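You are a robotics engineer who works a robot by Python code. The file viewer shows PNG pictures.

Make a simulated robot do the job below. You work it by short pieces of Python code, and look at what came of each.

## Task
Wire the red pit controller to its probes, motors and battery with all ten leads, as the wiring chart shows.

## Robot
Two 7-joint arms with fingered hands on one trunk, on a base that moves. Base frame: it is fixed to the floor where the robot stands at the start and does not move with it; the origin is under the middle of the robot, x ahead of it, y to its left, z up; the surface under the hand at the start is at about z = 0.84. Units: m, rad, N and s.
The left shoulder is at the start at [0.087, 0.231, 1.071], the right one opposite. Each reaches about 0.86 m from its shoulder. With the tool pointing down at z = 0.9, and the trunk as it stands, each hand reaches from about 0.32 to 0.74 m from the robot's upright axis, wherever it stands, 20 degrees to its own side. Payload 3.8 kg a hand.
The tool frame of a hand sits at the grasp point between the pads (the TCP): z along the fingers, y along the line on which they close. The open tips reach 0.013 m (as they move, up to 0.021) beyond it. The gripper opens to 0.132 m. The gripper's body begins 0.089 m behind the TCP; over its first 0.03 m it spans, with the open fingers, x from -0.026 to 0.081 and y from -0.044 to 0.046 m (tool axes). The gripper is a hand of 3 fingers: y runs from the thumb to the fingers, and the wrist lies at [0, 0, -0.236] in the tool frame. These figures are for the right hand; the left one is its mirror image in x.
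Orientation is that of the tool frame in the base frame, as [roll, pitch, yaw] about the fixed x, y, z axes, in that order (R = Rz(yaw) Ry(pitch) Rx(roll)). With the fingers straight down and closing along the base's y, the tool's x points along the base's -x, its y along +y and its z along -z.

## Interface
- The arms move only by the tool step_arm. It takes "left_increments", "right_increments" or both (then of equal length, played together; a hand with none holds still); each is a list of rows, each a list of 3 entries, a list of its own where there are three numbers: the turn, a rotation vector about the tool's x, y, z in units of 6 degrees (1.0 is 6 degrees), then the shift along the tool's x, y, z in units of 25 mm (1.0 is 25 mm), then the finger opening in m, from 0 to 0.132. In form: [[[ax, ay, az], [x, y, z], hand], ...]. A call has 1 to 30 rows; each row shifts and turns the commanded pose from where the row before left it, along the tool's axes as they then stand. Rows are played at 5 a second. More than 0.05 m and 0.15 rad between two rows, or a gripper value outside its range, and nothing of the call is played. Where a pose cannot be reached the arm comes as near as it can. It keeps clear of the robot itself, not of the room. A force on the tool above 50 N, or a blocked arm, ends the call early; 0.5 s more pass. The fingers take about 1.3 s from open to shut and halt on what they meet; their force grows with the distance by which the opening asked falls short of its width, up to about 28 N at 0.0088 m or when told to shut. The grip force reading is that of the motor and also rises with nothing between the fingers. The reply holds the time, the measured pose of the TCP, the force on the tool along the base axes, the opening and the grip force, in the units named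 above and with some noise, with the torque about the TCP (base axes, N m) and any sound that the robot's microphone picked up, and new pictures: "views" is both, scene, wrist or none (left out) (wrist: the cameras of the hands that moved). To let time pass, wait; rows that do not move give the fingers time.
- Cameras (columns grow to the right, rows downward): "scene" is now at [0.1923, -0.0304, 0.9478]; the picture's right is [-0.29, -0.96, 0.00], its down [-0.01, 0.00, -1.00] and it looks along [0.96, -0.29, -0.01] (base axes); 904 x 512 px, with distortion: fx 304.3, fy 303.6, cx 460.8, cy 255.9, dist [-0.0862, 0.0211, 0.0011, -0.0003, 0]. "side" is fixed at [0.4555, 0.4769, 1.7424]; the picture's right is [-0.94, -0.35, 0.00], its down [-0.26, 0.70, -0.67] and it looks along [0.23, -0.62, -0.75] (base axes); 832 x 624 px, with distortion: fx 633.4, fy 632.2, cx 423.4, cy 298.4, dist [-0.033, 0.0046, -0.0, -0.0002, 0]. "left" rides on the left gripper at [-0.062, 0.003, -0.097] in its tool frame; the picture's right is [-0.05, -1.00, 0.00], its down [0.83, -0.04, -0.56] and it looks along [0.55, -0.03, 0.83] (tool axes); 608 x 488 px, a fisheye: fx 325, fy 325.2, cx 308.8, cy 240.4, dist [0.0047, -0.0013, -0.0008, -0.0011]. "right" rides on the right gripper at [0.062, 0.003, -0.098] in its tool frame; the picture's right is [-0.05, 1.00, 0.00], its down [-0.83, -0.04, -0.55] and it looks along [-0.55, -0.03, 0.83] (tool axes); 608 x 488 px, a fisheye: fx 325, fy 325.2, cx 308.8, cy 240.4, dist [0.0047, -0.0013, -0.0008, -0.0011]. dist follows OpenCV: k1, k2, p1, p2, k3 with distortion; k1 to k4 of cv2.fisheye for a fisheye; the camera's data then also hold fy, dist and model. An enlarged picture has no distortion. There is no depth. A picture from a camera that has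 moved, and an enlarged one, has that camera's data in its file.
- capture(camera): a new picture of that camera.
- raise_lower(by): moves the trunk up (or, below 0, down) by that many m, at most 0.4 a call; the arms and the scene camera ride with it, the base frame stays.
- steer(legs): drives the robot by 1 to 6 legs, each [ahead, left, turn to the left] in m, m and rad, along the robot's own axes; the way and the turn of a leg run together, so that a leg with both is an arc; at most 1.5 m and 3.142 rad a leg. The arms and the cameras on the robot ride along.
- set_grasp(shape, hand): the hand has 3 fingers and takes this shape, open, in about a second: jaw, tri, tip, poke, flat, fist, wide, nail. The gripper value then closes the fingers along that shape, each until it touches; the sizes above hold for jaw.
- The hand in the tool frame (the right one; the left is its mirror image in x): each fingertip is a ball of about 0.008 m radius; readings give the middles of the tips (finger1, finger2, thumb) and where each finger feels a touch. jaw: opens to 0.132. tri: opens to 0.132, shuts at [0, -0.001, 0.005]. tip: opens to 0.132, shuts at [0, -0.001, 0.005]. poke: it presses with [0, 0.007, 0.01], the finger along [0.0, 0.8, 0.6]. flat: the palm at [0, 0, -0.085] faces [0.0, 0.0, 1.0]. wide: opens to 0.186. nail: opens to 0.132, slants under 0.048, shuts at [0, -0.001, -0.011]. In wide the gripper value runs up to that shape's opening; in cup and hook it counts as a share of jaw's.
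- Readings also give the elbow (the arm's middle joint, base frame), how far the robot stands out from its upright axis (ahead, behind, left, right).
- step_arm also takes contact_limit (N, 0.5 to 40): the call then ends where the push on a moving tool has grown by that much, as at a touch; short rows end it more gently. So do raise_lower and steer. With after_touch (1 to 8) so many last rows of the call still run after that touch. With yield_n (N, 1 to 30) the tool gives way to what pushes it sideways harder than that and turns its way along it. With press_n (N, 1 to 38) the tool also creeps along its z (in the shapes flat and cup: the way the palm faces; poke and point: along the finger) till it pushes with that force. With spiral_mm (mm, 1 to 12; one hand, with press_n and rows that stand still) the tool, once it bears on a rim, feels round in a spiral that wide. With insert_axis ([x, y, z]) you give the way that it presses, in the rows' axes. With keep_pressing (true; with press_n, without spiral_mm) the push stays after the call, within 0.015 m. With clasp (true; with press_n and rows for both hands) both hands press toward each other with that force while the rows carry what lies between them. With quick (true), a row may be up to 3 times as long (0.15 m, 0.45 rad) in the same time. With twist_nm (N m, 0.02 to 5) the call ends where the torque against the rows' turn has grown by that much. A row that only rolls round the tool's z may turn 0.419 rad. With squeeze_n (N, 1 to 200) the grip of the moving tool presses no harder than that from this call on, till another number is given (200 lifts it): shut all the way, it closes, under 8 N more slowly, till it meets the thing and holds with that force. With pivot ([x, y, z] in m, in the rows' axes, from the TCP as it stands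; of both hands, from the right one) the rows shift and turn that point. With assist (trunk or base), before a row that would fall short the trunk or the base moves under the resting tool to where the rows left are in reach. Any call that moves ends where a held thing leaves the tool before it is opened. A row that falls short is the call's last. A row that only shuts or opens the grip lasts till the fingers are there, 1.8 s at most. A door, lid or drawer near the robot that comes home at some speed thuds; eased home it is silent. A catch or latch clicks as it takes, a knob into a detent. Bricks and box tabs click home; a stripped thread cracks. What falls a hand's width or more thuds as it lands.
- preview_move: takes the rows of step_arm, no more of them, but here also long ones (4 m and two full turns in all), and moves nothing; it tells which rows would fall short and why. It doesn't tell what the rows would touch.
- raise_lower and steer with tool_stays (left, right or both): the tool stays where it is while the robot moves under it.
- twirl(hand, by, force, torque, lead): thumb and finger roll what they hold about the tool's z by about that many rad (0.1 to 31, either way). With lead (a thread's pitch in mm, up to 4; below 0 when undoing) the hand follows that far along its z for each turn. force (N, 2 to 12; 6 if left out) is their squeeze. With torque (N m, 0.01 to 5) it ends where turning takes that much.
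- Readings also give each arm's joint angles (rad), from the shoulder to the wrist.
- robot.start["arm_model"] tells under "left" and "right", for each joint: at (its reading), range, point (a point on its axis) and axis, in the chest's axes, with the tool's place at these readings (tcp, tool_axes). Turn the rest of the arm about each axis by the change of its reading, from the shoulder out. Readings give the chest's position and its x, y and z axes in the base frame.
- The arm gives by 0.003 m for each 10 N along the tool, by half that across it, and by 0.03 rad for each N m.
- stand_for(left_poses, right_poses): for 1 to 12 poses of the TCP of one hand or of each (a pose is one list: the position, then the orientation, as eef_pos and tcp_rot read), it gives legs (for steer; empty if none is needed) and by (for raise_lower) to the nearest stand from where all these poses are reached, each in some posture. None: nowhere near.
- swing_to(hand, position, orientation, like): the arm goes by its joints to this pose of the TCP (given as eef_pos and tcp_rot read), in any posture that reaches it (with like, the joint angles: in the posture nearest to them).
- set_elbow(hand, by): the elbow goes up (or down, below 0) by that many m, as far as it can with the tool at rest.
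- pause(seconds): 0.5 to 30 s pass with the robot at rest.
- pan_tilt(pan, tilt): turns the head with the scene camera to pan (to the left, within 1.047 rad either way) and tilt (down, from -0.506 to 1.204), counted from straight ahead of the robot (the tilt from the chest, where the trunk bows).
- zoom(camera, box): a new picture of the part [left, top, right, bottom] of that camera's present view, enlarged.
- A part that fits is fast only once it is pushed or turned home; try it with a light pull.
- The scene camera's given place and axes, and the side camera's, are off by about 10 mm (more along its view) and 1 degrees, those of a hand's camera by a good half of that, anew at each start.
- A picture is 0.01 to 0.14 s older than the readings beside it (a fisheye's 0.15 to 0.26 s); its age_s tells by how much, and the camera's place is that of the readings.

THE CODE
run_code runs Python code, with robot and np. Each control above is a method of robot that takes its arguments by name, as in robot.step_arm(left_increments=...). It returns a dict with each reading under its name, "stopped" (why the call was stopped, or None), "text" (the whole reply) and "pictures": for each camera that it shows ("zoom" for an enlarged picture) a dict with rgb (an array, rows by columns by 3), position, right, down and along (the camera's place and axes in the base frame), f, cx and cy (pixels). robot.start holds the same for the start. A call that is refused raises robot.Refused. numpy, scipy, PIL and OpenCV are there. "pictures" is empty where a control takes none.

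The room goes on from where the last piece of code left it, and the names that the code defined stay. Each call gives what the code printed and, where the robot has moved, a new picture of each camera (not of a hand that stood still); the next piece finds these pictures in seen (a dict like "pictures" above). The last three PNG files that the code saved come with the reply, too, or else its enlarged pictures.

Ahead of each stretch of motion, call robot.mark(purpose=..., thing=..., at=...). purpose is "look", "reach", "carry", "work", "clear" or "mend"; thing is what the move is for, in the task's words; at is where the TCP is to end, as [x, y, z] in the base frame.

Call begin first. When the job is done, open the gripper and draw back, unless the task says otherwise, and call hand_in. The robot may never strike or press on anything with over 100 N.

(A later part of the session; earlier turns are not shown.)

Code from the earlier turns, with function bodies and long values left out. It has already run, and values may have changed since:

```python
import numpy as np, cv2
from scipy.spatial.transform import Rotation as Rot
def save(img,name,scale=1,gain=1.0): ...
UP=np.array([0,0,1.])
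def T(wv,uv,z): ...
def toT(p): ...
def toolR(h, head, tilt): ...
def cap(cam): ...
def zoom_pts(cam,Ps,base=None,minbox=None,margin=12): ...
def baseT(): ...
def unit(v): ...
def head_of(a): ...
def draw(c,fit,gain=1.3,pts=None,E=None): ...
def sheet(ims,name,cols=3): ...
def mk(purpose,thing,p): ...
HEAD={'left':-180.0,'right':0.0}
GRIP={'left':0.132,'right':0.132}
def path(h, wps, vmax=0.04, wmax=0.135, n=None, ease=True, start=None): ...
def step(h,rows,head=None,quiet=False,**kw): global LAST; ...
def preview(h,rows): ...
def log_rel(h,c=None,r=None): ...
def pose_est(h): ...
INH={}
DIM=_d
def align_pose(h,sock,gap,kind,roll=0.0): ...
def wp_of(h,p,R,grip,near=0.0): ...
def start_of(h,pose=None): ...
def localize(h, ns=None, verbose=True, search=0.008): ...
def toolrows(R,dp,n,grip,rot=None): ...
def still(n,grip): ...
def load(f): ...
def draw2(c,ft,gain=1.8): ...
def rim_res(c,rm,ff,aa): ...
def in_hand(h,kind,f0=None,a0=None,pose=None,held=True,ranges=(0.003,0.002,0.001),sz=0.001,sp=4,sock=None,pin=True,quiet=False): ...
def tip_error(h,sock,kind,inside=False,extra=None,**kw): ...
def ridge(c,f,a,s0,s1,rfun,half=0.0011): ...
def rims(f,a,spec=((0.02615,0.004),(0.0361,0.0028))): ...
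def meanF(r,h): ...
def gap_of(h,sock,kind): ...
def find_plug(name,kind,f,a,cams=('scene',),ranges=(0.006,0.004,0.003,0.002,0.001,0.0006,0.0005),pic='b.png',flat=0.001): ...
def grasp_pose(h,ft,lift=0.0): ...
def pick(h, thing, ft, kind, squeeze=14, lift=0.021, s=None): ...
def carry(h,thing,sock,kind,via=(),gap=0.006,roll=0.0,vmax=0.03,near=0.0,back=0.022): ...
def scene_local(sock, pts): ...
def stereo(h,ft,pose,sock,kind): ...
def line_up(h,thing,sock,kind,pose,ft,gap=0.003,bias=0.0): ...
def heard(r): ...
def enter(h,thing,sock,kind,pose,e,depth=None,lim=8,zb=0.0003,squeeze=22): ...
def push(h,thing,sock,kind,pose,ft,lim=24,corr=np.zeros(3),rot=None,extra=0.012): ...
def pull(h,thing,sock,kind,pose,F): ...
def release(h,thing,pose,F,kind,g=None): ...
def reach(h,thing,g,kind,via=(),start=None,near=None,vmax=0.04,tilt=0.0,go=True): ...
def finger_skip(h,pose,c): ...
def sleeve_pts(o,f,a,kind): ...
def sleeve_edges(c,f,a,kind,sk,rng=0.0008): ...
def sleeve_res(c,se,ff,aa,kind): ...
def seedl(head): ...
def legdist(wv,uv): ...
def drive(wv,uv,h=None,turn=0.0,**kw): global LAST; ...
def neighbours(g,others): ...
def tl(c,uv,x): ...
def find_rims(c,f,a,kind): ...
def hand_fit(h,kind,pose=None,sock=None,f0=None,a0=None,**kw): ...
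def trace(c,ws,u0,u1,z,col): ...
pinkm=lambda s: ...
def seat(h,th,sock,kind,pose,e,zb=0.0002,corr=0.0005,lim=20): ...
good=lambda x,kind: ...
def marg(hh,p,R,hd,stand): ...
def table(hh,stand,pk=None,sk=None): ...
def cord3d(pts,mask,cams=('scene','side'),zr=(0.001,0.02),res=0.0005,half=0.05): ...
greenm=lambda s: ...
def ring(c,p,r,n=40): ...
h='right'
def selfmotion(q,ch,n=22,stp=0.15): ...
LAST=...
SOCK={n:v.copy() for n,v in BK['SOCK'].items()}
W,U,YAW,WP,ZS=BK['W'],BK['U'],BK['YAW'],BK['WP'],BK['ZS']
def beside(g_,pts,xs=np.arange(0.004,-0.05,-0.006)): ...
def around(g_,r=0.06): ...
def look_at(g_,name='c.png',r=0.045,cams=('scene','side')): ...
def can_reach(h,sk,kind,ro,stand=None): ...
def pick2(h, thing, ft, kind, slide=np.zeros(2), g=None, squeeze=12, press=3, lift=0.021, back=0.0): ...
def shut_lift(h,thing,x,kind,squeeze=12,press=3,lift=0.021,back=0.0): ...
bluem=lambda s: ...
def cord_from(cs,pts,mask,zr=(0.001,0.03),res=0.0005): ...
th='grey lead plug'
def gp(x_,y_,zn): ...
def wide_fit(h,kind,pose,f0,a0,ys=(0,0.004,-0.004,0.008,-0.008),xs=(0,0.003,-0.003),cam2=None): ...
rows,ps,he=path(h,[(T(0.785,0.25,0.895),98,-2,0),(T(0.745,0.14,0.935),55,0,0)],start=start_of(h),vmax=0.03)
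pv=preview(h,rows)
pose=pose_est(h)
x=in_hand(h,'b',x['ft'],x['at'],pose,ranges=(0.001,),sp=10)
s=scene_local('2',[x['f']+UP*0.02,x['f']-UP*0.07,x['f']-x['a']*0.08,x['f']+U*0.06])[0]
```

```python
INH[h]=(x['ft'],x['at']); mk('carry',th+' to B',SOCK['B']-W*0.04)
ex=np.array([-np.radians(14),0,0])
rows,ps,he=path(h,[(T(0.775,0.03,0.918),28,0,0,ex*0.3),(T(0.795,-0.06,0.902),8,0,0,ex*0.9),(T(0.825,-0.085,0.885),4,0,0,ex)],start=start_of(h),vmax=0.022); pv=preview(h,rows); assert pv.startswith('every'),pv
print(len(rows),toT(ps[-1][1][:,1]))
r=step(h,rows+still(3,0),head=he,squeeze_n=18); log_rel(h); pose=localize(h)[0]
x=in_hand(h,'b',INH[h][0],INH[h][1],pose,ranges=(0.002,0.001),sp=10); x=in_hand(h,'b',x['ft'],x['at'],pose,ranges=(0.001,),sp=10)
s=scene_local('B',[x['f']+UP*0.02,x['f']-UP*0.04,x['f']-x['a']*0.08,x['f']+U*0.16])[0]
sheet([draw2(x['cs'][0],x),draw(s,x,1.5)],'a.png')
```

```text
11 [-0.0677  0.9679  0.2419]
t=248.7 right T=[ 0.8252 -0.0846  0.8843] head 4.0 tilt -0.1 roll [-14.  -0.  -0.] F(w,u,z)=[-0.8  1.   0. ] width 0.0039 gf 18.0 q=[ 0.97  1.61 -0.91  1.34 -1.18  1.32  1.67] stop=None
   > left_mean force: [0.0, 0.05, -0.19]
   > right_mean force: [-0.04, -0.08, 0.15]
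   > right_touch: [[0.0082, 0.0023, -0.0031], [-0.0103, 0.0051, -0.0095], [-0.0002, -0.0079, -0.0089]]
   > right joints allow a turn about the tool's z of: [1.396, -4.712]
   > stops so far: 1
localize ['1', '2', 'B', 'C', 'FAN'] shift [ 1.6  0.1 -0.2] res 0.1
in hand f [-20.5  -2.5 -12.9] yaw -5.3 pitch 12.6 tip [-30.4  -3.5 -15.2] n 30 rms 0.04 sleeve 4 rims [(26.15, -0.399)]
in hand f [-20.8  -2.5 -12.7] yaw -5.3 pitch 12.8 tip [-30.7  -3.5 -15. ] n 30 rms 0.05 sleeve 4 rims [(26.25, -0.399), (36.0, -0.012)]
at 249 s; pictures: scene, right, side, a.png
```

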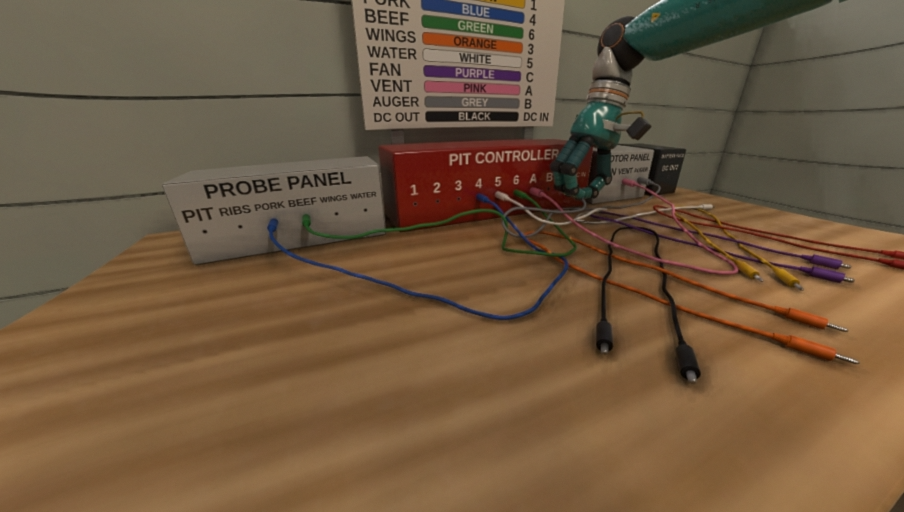

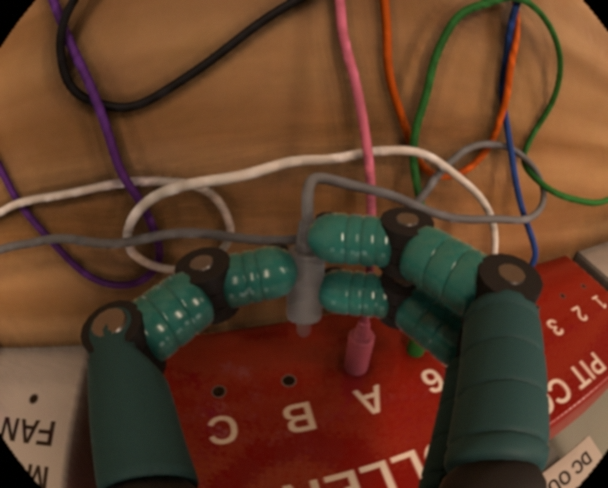

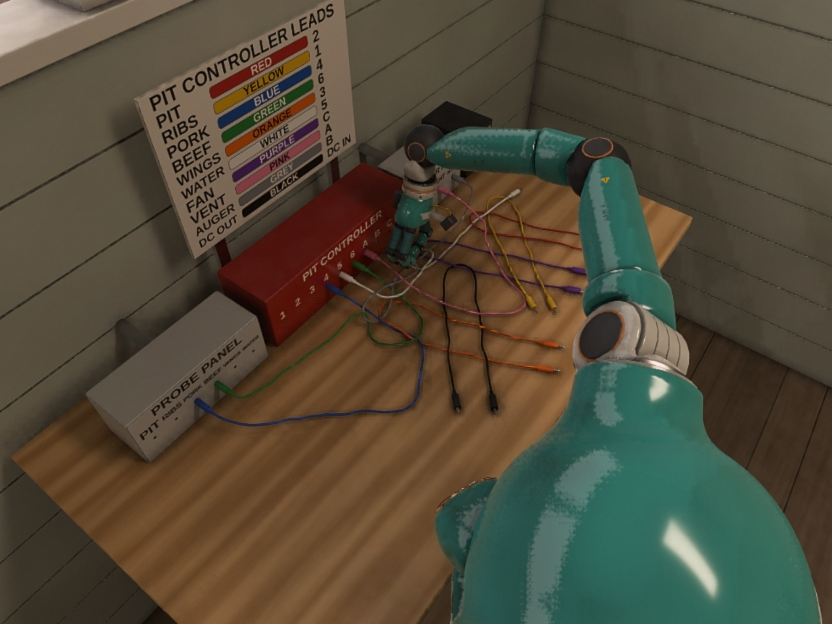

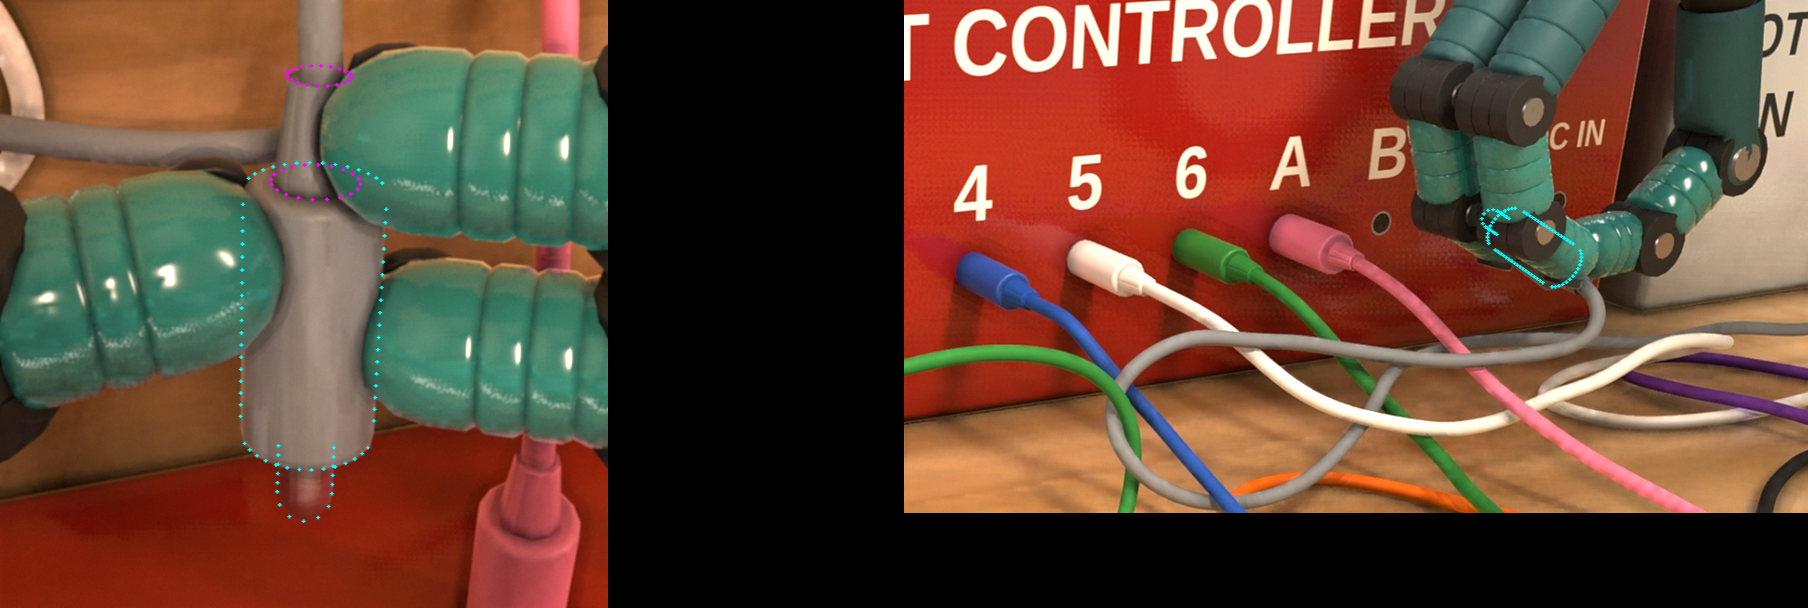

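```python
INH[h]=(x['ft'],x['at'])
def tip_pose(h,sock,gap,kind,roll,tilt=0.0):
    # hand upright (not turned to the plug's pitch), the pin's tip on the socket's axis
    f0,a0=INH[h]; yaw=-np.degrees(np.arcsin(a0[1]))*(1 if h=='right' else -1); R=Rot.from_rotvec(W*np.radians(roll)).as_matrix()@toolR(h,yaw,tilt)
    cen=f0+a0*(DIM[kind]['Lp']-DIM[kind]['rp']); return SOCK[sock]-W*(gap+DIM[kind]['rp'])-R@cen,R
def room(h,p,R,nb,r_nb):
    out=[]
    for c0,rr in (([-0.012,0.034,-0.019],0.0085),([-0.012,0.024,-0.0155],0.008),([0.012,0.031,-0.019],0.0085),([0,-0.0355,-0.017],0.009),([0,-0.025,-0.0145],0.008)):
        c0=np.array(c0)*([1,1,1] if h=='right' else [-1,1,1]); d=toT(p+R@c0-SOCK[nb]); out.append(round((np.hypot(d[1],d[2])-rr-r_nb)*1e3,1))
    return out
for ro in (14,18,20,22,24):
    p_,R_=tip_pose(h,'B',-0.0035,'b',ro); print(ro,room(h,p_,R_,'A',0.0065),np.round(head_of(R_@INH[h][1]),1))
sv=INH[h]; INH[h]=(np.array([-0.022,-0.003,-0.0088]),unit([-1,-0.09,0]))
for ro in (12,14,16): p_,R_=align_pose(h,'B',-0.01,'b',ro); print('level',ro,room(h,p_,R_,'A',0.0065))
INH[h]=sv
```

```text
14 [np.float64(-1.4), np.float64(-0.0), np.float64(-0.3), np.float64(56.1), np.float64(46.4)] [-3.3 12.4]
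18 [np.float64(1.1), np.float64(1.3), np.float64(1.8), np.float64(55.9), np.float64(46.1)] [-4.1 12.1]
20 [np.float64(2.3), np.float64(2.1), np.float64(2.9), np.float64(55.7), np.float64(46.0)] [-4.6 12. ]
22 [np.float64(3.6), np.float64(2.9), np.float64(3.9), np.float64(55.5), np.float64(45.8)] [-5.  11.8]
24 [np.float64(4.8), np.float64(3.7), np.float64(5.0), np.float64(55.3), np.float64(45.6)] [-5.4 11.6]
level 12 [np.float64(2.9), np.float64(3.2), np.float64(3.7), np.float64(56.9), np.float64(47.1)]
level 14 [np.float64(4.2), np.float64(4.1), np.float64(4.8), np.float64(56.9), np.float64(47.1)]
level 16 [np.float64(5.4), np.float64(5.0), np.float64(6.0), np.float64(56.9), np.float64(47.1)]
at 249 s; pictures: none, as the robot has not moved
```

```python
import inspect, glob, os, re
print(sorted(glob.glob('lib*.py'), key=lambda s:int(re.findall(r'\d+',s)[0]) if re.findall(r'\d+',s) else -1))
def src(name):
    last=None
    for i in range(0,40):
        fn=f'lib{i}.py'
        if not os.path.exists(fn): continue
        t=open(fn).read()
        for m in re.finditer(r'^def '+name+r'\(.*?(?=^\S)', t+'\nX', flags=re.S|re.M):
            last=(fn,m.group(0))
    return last
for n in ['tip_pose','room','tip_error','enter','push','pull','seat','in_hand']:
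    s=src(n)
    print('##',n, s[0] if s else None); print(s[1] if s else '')
```

```text
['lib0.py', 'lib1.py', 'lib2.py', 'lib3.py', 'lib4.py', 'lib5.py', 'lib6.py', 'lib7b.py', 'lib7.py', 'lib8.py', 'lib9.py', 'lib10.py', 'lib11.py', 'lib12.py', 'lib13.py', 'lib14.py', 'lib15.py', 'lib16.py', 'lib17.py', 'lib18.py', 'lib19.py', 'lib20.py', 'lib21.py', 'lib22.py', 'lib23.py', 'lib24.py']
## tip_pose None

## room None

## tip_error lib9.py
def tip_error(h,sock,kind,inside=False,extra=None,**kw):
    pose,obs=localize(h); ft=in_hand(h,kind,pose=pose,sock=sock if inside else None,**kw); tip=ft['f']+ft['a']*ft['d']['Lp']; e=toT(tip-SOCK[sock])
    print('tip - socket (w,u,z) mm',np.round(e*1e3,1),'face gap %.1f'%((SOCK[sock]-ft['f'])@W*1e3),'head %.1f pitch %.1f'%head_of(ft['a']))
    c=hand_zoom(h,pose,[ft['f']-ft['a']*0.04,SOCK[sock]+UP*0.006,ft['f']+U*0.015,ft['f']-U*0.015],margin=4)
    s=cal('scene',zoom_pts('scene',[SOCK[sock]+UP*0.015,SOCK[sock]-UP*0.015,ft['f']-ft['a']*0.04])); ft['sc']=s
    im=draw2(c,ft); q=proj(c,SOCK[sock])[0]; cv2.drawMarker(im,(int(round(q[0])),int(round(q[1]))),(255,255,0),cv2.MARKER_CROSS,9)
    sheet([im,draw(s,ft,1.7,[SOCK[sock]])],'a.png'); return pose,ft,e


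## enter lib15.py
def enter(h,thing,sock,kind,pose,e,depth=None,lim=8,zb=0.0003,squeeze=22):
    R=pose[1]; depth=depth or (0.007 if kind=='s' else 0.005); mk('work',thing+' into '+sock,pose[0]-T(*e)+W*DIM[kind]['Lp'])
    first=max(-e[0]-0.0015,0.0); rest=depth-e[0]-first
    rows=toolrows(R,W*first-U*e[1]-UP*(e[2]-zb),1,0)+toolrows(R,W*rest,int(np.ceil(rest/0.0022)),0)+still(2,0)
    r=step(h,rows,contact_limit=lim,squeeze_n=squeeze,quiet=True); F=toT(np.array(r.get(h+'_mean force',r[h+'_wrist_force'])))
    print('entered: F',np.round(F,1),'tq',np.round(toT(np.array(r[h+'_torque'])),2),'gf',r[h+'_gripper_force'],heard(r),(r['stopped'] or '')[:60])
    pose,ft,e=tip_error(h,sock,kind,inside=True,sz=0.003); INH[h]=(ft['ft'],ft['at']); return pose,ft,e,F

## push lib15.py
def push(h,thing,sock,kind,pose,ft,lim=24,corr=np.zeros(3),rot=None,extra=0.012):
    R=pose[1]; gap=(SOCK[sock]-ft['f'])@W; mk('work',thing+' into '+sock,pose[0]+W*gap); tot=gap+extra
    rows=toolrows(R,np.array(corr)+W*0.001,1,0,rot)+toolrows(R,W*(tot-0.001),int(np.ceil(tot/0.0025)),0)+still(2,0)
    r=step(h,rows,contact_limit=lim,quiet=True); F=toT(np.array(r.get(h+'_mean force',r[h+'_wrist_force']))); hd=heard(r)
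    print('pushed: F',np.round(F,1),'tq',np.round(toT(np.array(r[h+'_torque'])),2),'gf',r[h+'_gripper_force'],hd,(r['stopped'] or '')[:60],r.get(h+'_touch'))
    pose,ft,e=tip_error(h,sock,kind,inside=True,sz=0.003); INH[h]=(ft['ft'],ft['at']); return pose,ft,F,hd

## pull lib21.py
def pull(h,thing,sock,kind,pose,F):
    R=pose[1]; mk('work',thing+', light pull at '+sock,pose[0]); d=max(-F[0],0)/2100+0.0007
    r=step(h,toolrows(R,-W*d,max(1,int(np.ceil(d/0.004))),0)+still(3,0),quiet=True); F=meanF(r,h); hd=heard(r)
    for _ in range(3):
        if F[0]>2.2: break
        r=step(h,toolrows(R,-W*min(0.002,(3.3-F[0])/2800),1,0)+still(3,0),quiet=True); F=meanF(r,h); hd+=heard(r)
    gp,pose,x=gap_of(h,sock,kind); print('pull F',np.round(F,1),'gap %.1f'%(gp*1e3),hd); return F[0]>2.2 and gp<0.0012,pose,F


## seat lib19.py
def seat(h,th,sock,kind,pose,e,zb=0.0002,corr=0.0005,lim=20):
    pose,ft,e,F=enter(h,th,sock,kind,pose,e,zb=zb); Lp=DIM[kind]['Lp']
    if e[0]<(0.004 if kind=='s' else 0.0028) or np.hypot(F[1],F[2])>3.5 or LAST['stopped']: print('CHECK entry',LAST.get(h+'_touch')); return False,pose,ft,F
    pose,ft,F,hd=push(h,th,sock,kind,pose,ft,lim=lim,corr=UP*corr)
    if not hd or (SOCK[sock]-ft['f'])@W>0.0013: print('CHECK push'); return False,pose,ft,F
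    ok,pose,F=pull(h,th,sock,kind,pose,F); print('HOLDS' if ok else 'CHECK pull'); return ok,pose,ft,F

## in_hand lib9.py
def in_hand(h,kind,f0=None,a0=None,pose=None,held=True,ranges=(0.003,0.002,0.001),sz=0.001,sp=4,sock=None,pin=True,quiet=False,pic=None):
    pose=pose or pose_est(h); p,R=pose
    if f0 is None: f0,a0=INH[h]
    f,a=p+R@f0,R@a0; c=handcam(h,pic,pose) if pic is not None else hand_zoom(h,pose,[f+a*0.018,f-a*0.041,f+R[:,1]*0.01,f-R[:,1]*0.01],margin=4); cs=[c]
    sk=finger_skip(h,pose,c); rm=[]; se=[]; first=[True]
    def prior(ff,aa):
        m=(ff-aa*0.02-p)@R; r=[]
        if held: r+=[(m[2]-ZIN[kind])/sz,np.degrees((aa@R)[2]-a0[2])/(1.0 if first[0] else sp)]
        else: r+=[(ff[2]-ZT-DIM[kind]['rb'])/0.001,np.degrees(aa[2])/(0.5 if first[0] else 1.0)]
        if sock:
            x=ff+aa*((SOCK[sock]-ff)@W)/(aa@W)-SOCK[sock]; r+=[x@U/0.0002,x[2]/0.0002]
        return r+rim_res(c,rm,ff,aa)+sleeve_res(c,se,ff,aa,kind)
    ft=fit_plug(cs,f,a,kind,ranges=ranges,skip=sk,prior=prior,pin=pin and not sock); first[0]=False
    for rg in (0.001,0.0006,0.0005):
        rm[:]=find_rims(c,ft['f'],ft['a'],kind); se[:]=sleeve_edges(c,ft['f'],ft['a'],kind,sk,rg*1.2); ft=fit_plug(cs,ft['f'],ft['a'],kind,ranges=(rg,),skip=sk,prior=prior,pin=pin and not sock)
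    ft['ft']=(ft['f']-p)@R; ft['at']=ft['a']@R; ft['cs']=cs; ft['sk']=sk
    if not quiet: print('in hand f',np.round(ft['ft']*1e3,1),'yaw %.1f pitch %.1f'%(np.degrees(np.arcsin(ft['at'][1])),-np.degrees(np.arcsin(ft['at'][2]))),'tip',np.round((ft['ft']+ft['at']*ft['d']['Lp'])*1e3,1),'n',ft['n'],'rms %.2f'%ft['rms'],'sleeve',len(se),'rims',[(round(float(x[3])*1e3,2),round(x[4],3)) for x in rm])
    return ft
at 249 s; pictures: none, as the robot has not moved
```

```python
print(h,th,baseT(),HEAD,GRIP)
print(np.round(INH[h][0]*1e3,1),INH[h][1])
pose,ft,e=tip_error(h,'B','b',sp=10)
for ro in (14,17,20):
    p_,R_=tip_pose(h,'B',0.005,'b',ro); print(ro,np.round(toT(p_),4),room(h,p_,R_,'A',0.0065), np.round(np.degrees(np.arcsin((R_@INH[h][1])@U)),1),np.round(np.degrees(np.arcsin((R_@INH[h][1])[2])),1))
save(cap('right')['rgb'],'b.png')
save(cap('side')['rgb'],'c.png')
```

```text
right grey lead plug [ 0.2626  0.3165 13.4458] {'left': np.float64(-19.15526683629292), 'right': np.float64(3.9866926854673754)} {'left': 0.022, 'right': 0.0}
[-20.8  -2.5 -12.7] [-0.9709 -0.0918 -0.2214]
localize ['1', '2', 'B', 'C', 'FAN'] shift [ 1.6  0.1 -0.2] res 0.1
in hand f [-20.5  -2.5 -13. ] yaw -5.3 pitch 12.6 tip [-30.4  -3.4 -15.2] n 30 rms 0.04 sleeve 4 rims [(26.15, -0.397)]
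tip - socket (w,u,z) mm [-51.4   4.7  13.6] face gap 61.4 head -4.4 pitch 10.9
14 [ 0.8737 -0.0891  0.871 ] [np.float64(-1.4), np.float64(-0.0), np.float64(-0.3), np.float64(56.1), np.float64(46.4)] -3.2 12.4
17 [ 0.8737 -0.0884  0.8713] [np.float64(0.5), np.float64(1.0), np.float64(1.3), np.float64(55.9), np.float64(46.2)] -3.8 12.2
20 [ 0.8737 -0.0876  0.8715] [np.float64(2.3), np.float64(2.1), np.float64(2.9), np.float64(55.7), np.float64(46.0)] -4.5 12.0
at 249 s; pictures: a.png, b.png, c.png
```

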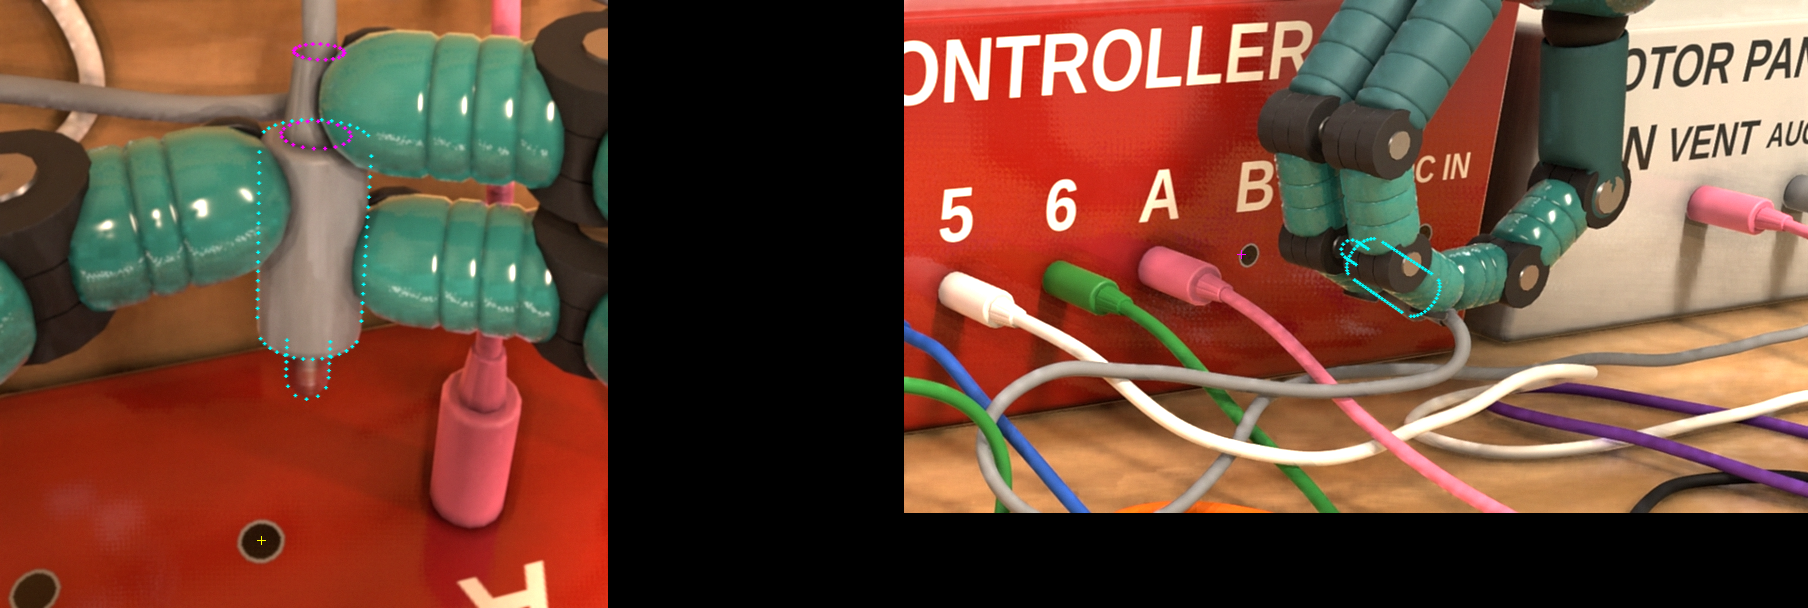

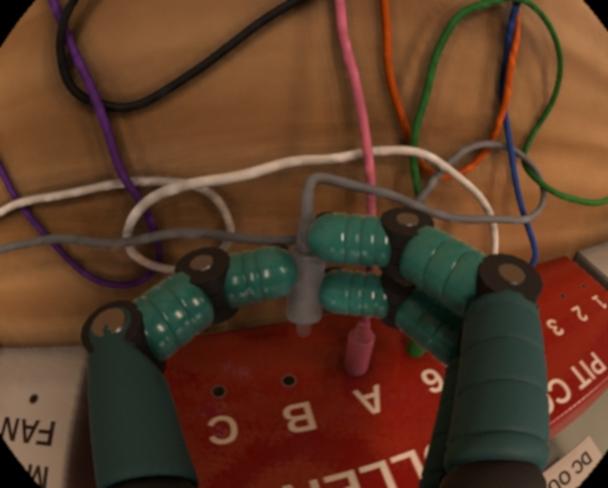

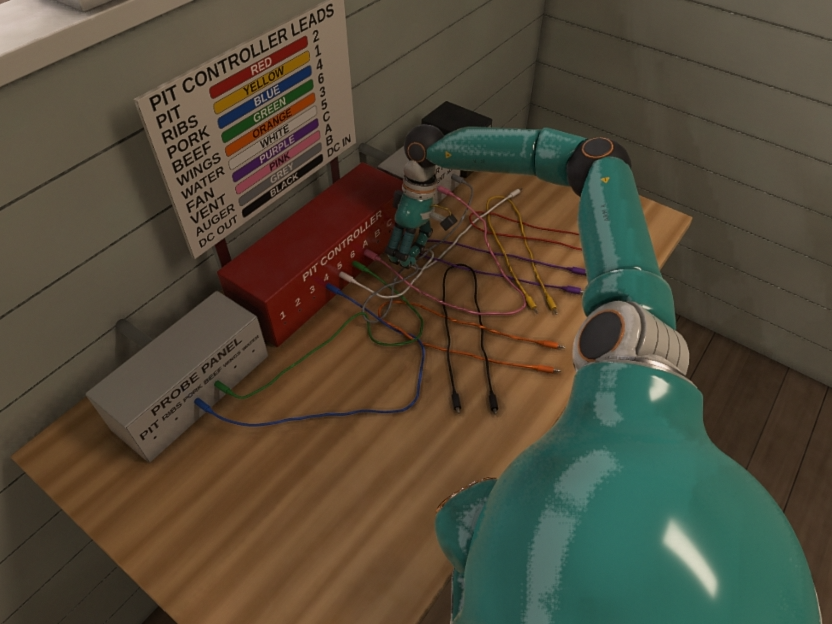

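```python
INH[h]=(ft['ft'],ft['at'])
def tip_pose2(h,sock,gap,kind,roll,share=1.0):
    f0,a0=INH[h]; best=None
    hd0=-np.degrees(np.arcsin((toolR(h,0,0)@a0)@U))
    for hd in np.arange(-20,20,0.1):
        R=Rot.from_rotvec(W*np.radians(roll)).as_matrix()@toolR(h,hd,0); er=abs((R@a0)@U)
        if best is None or er<best[0]: best=(er,hd)
    hd=hd0+(best[1]-hd0)*share; R=Rot.from_rotvec(W*np.radians(roll)).as_matrix()@toolR(h,hd,0)
    return SOCK[sock]-W*gap-R@(f0+a0*DIM[kind]['Lp']),R,hd
p_,R_,hd_=tip_pose2(h,'B',0.005,'b',19,0.5); print(toT(p_),hd_,room(h,p_,R_,'A',0.0065),head_of(R_@INH[h][1]))
p2,R2,_=tip_pose2(h,'B',-0.004,'b',19,0.5); print(room(h,p2,R2,'A',0.0065))
st=start_of(h); e_=wp_of(h,p_,R_,0.0)
pre=(p_-W*0.02+UP*0.003,)+e_[1:]
rows,ps,he=path(h,[pre,e_],vmax=0.02,start=st); pv=preview(h,rows); print(len(rows),pv.split('\n')[0][:200])
if pv.startswith('every'):
    mk('carry',th+' to B',p_); r=step(h,rows+still(3,0),head=he,contact_limit=6)
    pose,ft,e=tip_error(h,'B','b',sp=10); INH[h]=(ft['ft'],ft['at'])
```

```text
[ 0.874  -0.0888  0.8702] 7.6123790446944835 [np.float64(0.9), np.float64(1.6), np.float64(2.1), np.float64(56.7), np.float64(47.0)] (np.float64(-2.1429307819810033), np.float64(12.631643937697838))
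[np.float64(0.9), np.float64(1.6), np.float64(2.1), np.float64(56.7), np.float64(47.0)]
4 every row is in reach
t=251.5 right T=[ 0.8729 -0.0894  0.8723] head 8.1 tilt 2.7 roll [-18.9   0.1   0.9] F(w,u,z)=[-0.5 -0.5  1.7] width 0.0039 gf 18.4 q=[ 1.07  1.42 -0.9   0.97 -1.18  1.42  1.42] stop=None
   > left_mean force: [-0.15, -0.03, -0.16]
   > right_mean force: [-1.09, -0.14, 1.26]
   > right_touch: [[0.0094, 0.003, -0.0038], [-0.0115, 0.0051, -0.0105], [0.0001, -0.0068, -0.0078]]
   > right joints allow a turn about the tool's z of: [1.571, -4.363]
   > stops so far: 1
localize ['2', '3'] shift [ 2.4 -0.7 -0. ] res 0.1
in hand f [-20.6  -2.7 -12.6] yaw -5.6 pitch 11.9 tip [-30.5  -3.6 -14.7] n 30 rms 0.03 sleeve 5 rims [(26.15, -0.385), (36.1, -0.016)]
tip - socket (w,u,z) mm [-3.3 -0.9  0.7] face gap 13.3 head -2.0 pitch 11.8
at 252 s; pictures: scene, right, side, a.png
```

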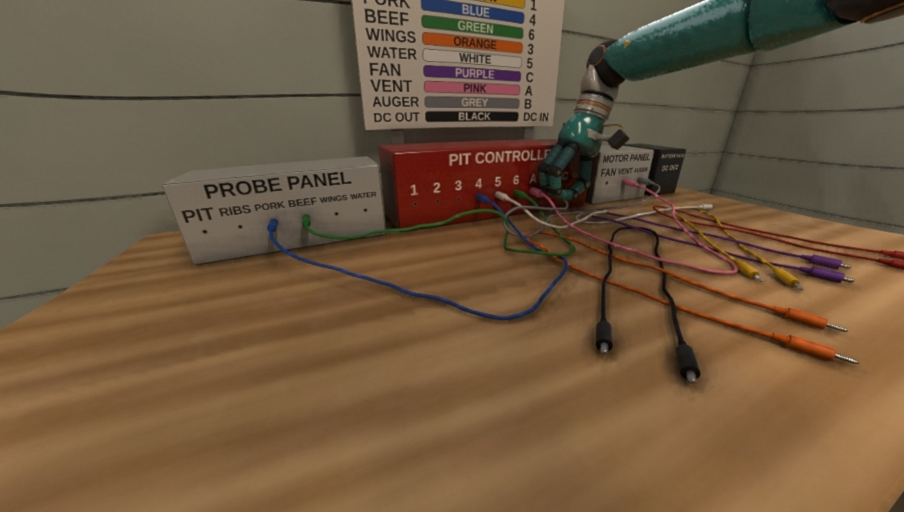

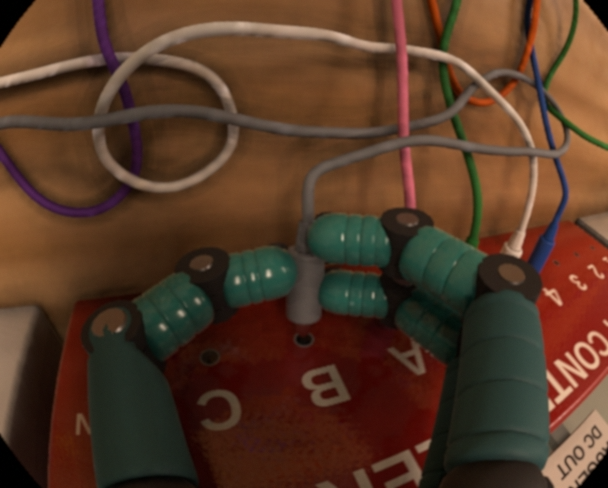

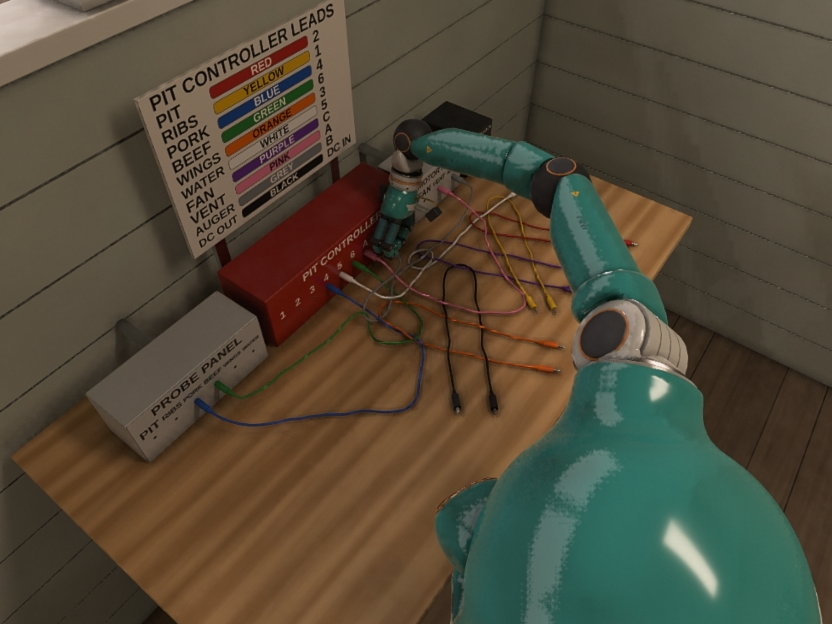

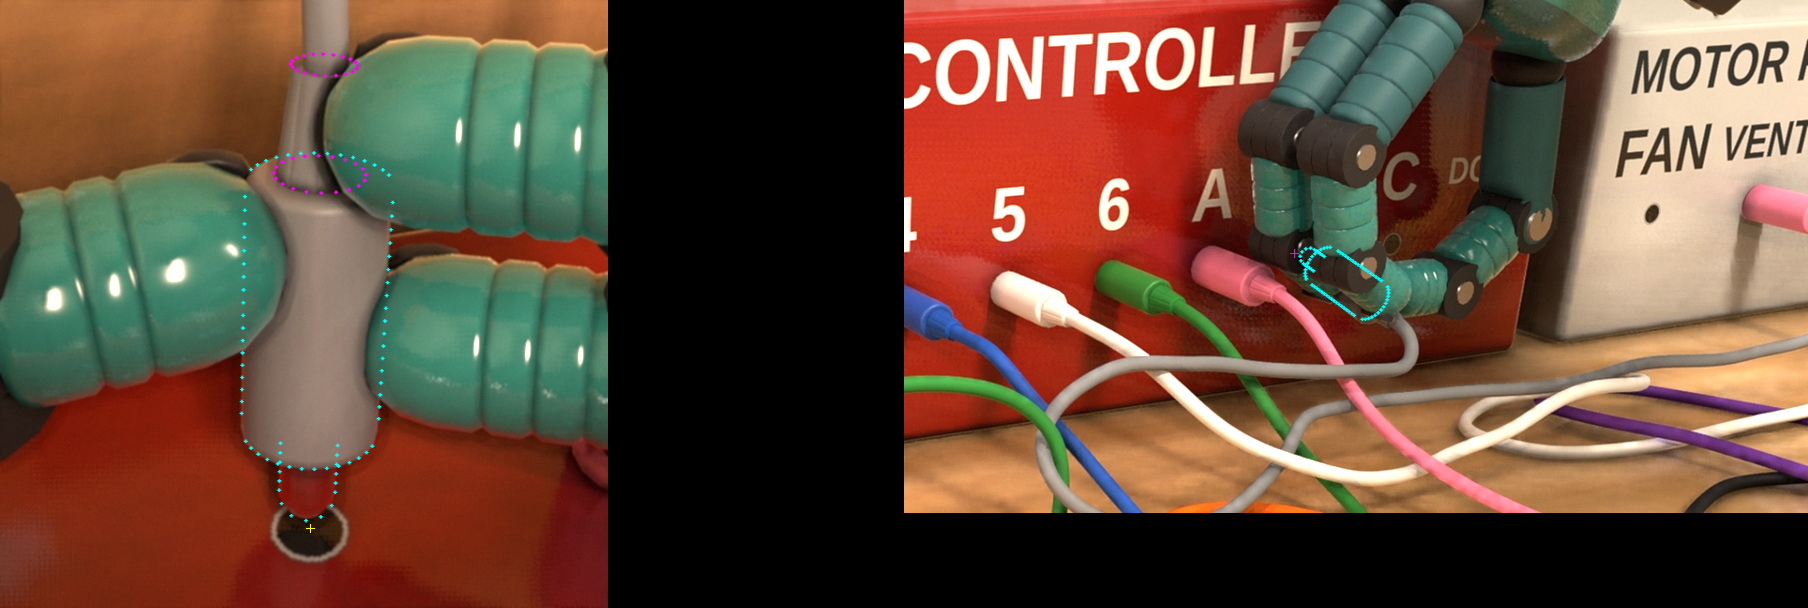

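```python
a=zoom_pts('scene',[SOCK['A']+UP*0.02+U*0.02,SOCK['B']-W*0.06-UP*0.02-U*0.02]); b=zoom_pts('side',[SOCK['A']+UP*0.03+U*0.03,SOCK['B']-W*0.06-UP*0.02-U*0.03,SOCK['B']+UP*0.12])
save(a['rgb'],'a.png'); save(b['rgb'],'b.png')
print(room(h,pose[0],pose[1],'A',0.0065)); print(LAST['text'][:1500])
```

```text
[np.float64(2.5), np.float64(3.1), np.float64(3.8), np.float64(57.5), np.float64(47.8)]
time_s: 251.5
left_eef_pos: [0.7041, 0.5406, 0.9983]
left_tcp_rot: [3.14, 0.003, -0.623]
left_wrist_force: [0.0, 0.2, 0.4]
left_mean force: [-0.15, -0.03, -0.16]
left_torque: [0.0, -0.01, -0.01]
left_width: 0.0211
left_gripper_force: 0.1
left_shape: nail
left_fingertips: [[-0.0118, 0.0189, -0.0114], [0.0126, 0.0188, -0.0112], [0.0, -0.02, -0.0122]]
left_joint angles: [1.454, 1.778, -1.019, 2.267, -1.29, 1.51, 1.874]
left_elbow: [0.5038, 0.7613, 1.2442]
right_eef_pos: [0.8113, -0.3342, 0.8723]
right_tcp_rot: [2.811, 0.042, 2.98]
right_wrist_force: [-0.6, -0.3, 1.7]
right_mean force: [-1.09, -0.14, 1.26]
right_torque: [0.05, -0.04, -0.04]
right_width: 0.0039
right_gripper_force: 18.4
right_shape: nail
right_fingertips: [[0.0122, 0.0082, -0.0105], [-0.0113, 0.0101, -0.0114], [-0.0003, -0.0126, -0.0124]]
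right_touch: [[0.0094, 0.003, -0.0038], [-0.0115, 0.0051, -0.0105], [0.0001, -0.0068, -0.0078]]
right_joint angles: [1.066, 1.421, -0.904, 0.97, -1.176, 1.422, 1.417]
right_elbow: [0.5105, -0.3049, 1.14]
right joints allow a turn about the tool's z of: [1.571, -4.363]
trunk travel left (down, up): [-0.449, 0.032]
robot x, y, heading: [0.3418, 0.2287, -0.054]
stands out: [0.53, 0.28, 0.614, 0.669]
chest position: [0.3506, 0.2291, 1.1538]
chest axes: [[0.9635, -0.0495, -0.2629], [0.0513, 0.9987, -0.0001], [0.2626, -0.0134, 0.9648]]
head pan, tilt: [-0.649, 0.452]
stops so far: 1
at 252 s; pictures: a.png, b.png
```

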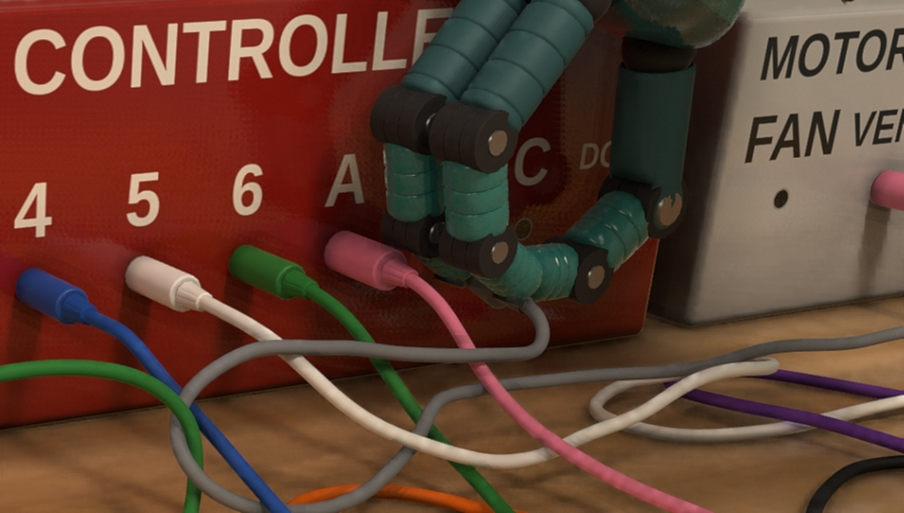

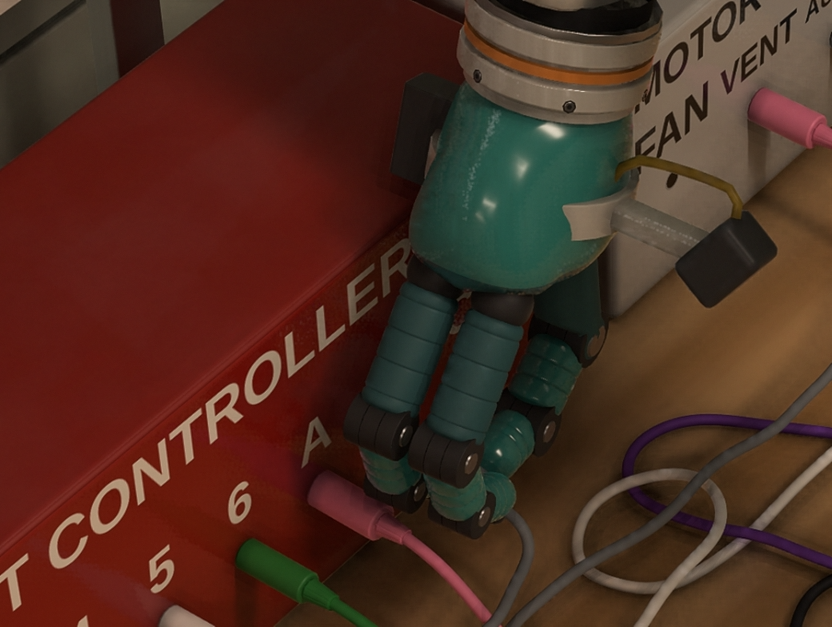

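```python
r=robot.pause(seconds=0.6); print({k:v for k,v in r.items() if k.startswith('right') and ('force' in k or 'torque' in k or 'eef' in k or 'touch' in k)})
```

```text
{'right_eef_pos': [0.8112, -0.3342, 0.8722], 'right_wrist_force': [-1.4, 0.0, 0.8], 'right_mean force': [-1.06, -0.3, 1.51], 'right_torque': [0.03, -0.01, 0.02], 'right_gripper_force': 18.5, 'right_touch': [[0.0092, 0.0031, -0.0043], [-0.0115, 0.0051, -0.0097], [-0.0004, -0.0067, -0.0081]]}
at 252 s; pictures: scene, side
```

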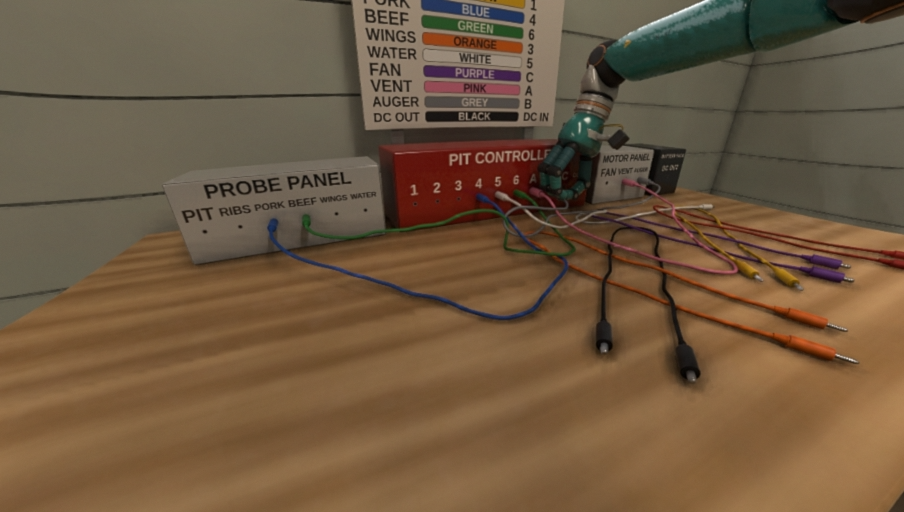

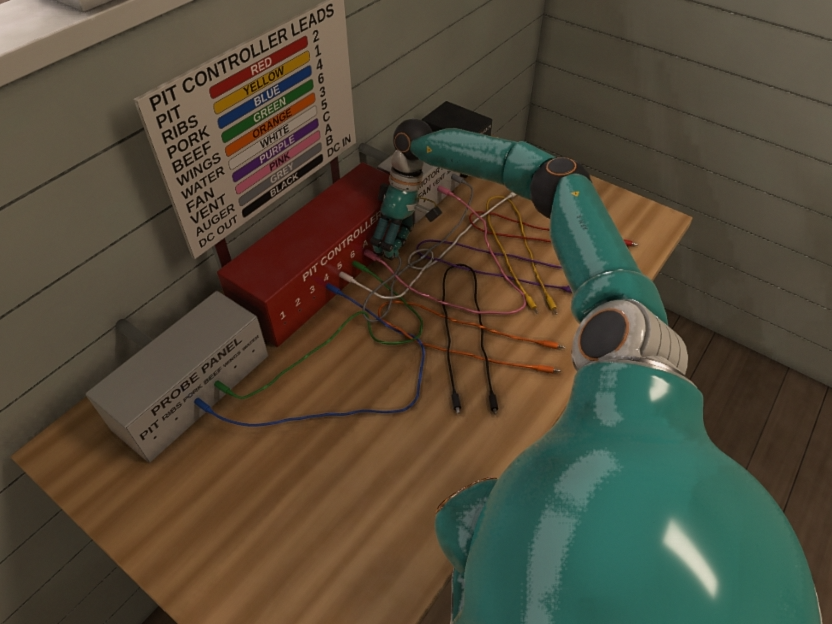

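```python
tip=ft['f']+ft['a']*DIM['b']['Lp']; R=pose[1]; rot=W*np.radians(1.5)
d1=W*0.001-U*e[1]-UP*(e[2]-0.0002)+np.cross(rot,pose[0]-tip)
mk('work',th+' into B',pose[0]+W*0.007)
rest=0.0035-e[0]-0.001
rows=toolrows(R,d1,1,0,rot)+toolrows(R,W*rest,3,0)+still(2,0)
r=step(h,rows,contact_limit=5,quiet=True); F=meanF(r,h); print('F',np.round(F,1),np.round(toT(np.array(r[h+'_torque'])),2),r['stopped'],r.get(h+'_touch'),heard(r))
pose,ft,e=tip_error(h,'B','b',sp=10,sz=0.002); INH[h]=(ft['ft'],ft['at'])
```

```text
F [-3.8  0.6  2.3] [ 0.03 -0.07  0.  ] None [[0.0089, 0.0022, -0.0036], [-0.0116, 0.0046, -0.01], [-0.0002, -0.007, -0.0091]] []
localize ['2', '3'] shift [2.3 0.3 0.5] res 0.1
in hand f [-20.7  -2.5 -13. ] yaw -5.1 pitch 14.0 tip [-30.5  -3.4 -15.5] n 28 rms 0.03 sleeve 5 rims [(26.15, -0.373)]
tip - socket (w,u,z) mm [ 1.5 -1.3  1.2] face gap 8.4 head -2.7 pitch 14.1
at 254 s; pictures: scene, right, side, a.png
```

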